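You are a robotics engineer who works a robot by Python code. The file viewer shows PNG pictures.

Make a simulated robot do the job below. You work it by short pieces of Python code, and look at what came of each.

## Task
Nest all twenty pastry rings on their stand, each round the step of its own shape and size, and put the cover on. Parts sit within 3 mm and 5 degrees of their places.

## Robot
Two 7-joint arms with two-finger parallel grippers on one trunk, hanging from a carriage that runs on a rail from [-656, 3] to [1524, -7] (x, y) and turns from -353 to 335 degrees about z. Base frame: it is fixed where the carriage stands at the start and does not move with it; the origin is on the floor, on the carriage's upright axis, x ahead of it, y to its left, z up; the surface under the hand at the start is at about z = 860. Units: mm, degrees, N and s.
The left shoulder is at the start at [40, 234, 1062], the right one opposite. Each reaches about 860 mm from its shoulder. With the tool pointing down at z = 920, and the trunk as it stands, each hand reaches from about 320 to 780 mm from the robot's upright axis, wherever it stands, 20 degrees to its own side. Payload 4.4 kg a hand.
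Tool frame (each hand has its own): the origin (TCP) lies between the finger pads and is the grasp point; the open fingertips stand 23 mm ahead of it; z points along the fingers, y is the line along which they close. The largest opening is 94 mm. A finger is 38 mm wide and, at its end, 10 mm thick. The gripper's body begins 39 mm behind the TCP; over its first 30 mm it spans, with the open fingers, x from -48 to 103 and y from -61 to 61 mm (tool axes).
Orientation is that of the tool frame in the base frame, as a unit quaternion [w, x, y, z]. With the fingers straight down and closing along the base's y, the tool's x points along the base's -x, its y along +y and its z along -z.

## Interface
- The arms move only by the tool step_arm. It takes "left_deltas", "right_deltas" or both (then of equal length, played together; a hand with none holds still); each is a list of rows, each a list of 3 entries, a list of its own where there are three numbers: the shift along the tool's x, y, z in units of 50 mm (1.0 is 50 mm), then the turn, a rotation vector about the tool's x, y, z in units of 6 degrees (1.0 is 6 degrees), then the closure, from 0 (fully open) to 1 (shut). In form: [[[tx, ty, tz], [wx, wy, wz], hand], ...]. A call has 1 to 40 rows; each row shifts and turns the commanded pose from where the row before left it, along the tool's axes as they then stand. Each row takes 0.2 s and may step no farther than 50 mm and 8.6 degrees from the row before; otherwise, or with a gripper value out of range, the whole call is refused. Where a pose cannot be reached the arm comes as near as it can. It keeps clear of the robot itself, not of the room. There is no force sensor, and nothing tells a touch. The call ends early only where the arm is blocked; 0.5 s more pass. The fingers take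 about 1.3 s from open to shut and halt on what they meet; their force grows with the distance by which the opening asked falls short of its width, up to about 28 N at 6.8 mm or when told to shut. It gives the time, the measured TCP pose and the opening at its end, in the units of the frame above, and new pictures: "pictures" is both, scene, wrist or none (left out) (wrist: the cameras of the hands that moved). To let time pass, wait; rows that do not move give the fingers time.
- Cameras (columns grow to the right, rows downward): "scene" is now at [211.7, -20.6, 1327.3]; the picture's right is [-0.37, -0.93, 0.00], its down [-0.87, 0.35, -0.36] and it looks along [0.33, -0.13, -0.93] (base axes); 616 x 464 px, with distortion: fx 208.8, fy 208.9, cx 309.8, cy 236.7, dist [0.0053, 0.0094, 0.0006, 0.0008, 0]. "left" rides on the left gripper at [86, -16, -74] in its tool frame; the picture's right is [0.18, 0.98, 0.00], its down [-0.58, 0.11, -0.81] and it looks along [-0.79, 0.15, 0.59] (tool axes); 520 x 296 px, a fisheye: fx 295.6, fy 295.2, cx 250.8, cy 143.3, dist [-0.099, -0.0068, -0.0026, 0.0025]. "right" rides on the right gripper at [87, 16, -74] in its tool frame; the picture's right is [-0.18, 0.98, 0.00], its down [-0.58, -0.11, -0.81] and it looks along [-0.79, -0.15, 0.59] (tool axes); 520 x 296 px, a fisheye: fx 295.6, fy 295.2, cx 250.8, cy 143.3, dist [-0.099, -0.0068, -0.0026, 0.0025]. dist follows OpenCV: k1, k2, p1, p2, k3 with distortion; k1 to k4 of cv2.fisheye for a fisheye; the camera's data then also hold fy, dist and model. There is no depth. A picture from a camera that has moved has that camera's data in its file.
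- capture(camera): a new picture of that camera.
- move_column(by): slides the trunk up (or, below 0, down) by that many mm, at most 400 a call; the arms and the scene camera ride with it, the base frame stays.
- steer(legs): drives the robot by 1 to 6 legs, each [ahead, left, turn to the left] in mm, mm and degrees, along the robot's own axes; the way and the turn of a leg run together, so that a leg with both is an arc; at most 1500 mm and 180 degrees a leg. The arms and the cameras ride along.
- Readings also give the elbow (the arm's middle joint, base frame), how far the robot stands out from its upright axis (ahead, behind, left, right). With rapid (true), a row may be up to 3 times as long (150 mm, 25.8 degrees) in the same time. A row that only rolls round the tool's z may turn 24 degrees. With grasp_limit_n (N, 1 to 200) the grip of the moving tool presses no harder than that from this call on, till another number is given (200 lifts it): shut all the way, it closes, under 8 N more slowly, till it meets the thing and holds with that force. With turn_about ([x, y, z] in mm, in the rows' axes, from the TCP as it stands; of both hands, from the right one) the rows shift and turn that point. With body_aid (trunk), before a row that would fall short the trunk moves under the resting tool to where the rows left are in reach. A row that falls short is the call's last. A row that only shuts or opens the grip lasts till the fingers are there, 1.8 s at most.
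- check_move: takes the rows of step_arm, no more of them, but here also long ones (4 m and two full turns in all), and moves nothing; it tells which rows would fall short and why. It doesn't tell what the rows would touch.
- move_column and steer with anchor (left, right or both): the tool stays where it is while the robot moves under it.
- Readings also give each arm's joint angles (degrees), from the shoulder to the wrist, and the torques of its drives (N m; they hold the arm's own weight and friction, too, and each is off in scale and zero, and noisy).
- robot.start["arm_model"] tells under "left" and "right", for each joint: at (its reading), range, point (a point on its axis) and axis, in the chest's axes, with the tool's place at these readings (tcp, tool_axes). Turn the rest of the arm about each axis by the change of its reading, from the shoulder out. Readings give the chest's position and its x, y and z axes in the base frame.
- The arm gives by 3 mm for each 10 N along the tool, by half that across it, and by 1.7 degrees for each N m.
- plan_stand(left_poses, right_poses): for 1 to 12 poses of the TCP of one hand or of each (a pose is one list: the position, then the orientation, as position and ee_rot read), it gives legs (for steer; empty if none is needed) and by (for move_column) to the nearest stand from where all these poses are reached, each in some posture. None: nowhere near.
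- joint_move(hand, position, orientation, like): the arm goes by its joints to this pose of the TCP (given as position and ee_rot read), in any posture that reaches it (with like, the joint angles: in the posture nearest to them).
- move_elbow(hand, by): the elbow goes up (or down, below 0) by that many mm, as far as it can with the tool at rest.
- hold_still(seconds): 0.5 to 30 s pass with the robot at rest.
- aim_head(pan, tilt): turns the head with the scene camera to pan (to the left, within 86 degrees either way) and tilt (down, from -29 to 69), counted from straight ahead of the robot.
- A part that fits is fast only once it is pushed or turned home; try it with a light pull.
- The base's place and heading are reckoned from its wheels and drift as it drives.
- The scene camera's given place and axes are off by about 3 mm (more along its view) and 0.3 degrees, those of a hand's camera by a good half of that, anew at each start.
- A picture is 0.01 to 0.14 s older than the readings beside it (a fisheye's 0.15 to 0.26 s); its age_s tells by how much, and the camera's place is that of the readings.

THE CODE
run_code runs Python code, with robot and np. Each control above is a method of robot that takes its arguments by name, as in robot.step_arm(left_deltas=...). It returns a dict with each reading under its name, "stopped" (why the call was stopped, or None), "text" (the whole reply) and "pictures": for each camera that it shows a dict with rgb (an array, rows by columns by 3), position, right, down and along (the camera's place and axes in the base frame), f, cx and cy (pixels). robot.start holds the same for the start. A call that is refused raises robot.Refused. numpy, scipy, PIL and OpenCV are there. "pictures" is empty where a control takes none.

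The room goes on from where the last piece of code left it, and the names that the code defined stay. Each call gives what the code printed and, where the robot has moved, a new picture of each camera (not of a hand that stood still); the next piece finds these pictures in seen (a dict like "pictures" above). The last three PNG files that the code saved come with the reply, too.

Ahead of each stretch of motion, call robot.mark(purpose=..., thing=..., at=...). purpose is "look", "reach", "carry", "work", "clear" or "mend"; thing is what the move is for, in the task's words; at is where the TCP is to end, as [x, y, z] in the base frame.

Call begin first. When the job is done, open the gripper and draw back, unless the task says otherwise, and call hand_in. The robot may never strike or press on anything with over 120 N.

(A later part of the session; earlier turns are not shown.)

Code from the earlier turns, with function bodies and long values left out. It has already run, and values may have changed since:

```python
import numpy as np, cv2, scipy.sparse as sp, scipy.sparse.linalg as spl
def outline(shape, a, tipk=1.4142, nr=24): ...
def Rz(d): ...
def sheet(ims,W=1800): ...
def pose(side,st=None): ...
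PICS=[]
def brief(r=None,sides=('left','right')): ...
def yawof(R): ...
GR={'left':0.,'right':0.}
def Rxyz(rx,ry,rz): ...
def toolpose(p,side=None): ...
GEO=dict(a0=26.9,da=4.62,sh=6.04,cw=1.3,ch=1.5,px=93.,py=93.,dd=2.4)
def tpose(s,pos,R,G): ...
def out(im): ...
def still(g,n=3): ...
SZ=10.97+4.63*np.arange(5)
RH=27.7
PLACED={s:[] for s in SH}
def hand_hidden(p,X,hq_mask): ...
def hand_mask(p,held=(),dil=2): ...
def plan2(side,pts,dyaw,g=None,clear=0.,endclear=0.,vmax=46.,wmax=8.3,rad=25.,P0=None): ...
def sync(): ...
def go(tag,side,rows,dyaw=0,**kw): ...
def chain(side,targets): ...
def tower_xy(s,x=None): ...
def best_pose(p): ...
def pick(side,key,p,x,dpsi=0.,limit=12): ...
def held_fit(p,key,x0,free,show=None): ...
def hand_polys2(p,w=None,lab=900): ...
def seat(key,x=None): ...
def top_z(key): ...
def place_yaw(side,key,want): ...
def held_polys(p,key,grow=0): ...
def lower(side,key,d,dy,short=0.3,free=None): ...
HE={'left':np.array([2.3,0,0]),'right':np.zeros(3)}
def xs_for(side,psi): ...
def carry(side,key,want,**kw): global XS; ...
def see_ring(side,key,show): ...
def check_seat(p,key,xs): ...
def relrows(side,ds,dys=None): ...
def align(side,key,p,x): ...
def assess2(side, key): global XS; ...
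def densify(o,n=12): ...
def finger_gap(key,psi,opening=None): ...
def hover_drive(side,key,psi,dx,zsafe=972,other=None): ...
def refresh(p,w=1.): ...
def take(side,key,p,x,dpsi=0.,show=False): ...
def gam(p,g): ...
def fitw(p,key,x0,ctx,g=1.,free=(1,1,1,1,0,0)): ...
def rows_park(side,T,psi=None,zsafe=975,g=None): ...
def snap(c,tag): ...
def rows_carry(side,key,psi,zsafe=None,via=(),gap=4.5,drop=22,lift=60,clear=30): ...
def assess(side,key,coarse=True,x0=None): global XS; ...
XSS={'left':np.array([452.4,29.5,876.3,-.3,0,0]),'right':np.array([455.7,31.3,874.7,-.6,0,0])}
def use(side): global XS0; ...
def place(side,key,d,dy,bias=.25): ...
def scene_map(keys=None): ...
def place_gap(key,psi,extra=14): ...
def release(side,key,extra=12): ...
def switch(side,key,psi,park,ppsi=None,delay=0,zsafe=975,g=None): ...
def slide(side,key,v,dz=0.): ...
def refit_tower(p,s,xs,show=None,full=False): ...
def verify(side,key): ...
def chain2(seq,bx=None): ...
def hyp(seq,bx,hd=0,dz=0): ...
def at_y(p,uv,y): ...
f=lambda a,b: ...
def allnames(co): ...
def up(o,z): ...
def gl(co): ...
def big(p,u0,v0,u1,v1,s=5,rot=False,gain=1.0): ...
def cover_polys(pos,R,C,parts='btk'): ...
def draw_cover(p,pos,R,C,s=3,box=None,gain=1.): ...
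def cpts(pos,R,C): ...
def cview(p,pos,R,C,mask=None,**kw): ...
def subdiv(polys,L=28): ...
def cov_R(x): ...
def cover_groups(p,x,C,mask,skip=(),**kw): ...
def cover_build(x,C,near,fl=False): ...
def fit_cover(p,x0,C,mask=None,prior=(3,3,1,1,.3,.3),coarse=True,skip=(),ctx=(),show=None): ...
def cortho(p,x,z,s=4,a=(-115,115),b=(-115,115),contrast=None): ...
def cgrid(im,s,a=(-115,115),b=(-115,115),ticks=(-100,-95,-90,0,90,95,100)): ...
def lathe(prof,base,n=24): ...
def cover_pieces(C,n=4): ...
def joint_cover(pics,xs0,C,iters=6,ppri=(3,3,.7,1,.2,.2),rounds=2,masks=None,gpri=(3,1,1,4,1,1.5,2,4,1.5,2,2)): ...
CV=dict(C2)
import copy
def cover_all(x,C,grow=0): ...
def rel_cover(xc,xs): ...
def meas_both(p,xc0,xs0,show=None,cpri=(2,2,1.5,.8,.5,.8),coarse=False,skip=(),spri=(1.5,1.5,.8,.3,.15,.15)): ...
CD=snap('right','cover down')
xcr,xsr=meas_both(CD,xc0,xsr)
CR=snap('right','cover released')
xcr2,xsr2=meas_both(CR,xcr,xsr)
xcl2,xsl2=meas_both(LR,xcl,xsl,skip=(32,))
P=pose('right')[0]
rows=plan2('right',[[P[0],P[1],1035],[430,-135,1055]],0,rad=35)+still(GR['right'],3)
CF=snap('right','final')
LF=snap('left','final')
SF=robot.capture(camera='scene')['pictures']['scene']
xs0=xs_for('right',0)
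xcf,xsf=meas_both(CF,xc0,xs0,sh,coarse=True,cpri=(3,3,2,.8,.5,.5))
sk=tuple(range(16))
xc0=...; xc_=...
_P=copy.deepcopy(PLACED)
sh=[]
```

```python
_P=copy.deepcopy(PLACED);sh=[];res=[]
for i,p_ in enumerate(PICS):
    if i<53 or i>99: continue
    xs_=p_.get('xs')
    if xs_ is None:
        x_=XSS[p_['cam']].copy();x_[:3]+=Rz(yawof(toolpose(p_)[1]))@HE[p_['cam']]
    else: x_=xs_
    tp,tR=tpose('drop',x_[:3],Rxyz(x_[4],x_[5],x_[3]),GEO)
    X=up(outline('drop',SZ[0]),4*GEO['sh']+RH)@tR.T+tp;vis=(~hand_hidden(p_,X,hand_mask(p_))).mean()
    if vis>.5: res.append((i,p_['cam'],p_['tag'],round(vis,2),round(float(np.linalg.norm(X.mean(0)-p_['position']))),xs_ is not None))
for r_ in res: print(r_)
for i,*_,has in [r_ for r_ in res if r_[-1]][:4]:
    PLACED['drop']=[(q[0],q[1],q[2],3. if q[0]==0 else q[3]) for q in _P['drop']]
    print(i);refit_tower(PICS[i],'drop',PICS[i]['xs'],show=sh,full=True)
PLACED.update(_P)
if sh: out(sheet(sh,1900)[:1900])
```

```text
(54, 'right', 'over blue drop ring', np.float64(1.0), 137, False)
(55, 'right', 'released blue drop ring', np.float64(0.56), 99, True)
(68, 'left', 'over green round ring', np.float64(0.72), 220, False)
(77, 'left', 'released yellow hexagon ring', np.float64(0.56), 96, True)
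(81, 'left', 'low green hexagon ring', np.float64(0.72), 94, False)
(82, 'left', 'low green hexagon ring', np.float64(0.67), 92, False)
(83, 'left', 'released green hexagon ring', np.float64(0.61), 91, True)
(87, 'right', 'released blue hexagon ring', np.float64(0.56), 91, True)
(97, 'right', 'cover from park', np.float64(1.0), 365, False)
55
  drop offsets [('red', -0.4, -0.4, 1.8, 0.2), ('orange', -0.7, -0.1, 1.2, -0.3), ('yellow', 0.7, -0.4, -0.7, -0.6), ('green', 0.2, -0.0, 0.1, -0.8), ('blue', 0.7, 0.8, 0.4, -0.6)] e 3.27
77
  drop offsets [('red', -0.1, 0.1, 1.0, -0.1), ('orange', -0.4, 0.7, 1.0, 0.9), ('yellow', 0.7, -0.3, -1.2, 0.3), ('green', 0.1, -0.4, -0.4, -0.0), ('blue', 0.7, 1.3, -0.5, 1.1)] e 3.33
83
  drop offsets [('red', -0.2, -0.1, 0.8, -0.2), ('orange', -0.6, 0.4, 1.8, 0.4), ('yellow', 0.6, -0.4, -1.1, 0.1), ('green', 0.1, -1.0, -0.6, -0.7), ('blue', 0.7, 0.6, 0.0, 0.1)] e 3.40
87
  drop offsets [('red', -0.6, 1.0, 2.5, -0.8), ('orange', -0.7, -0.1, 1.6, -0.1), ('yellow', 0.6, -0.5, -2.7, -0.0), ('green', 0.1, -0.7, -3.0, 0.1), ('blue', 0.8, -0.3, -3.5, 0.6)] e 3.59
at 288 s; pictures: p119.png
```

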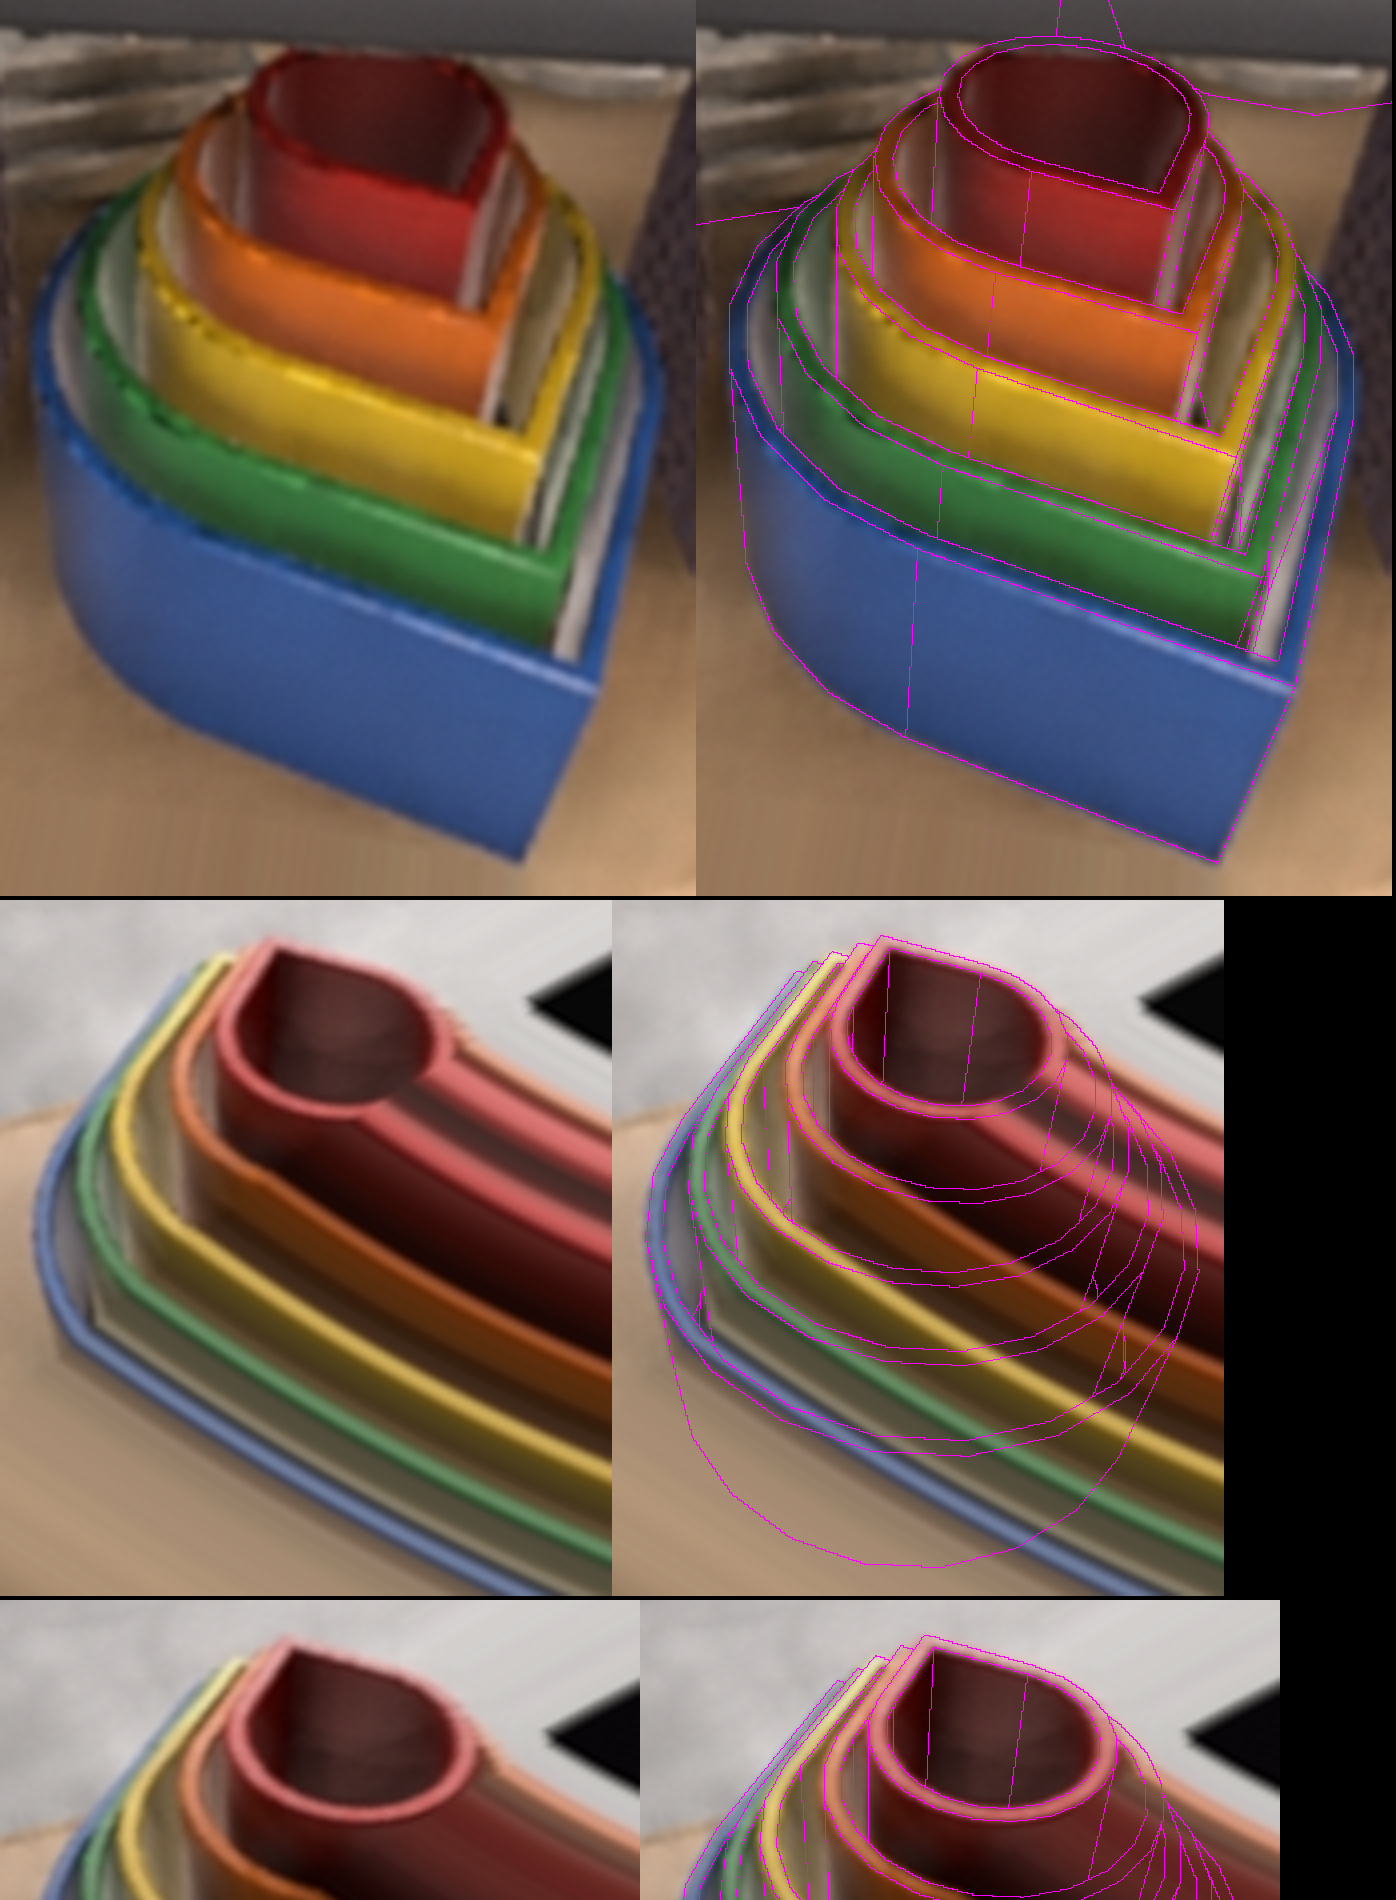

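Request:
hand_in()

```text
Handed in.
```

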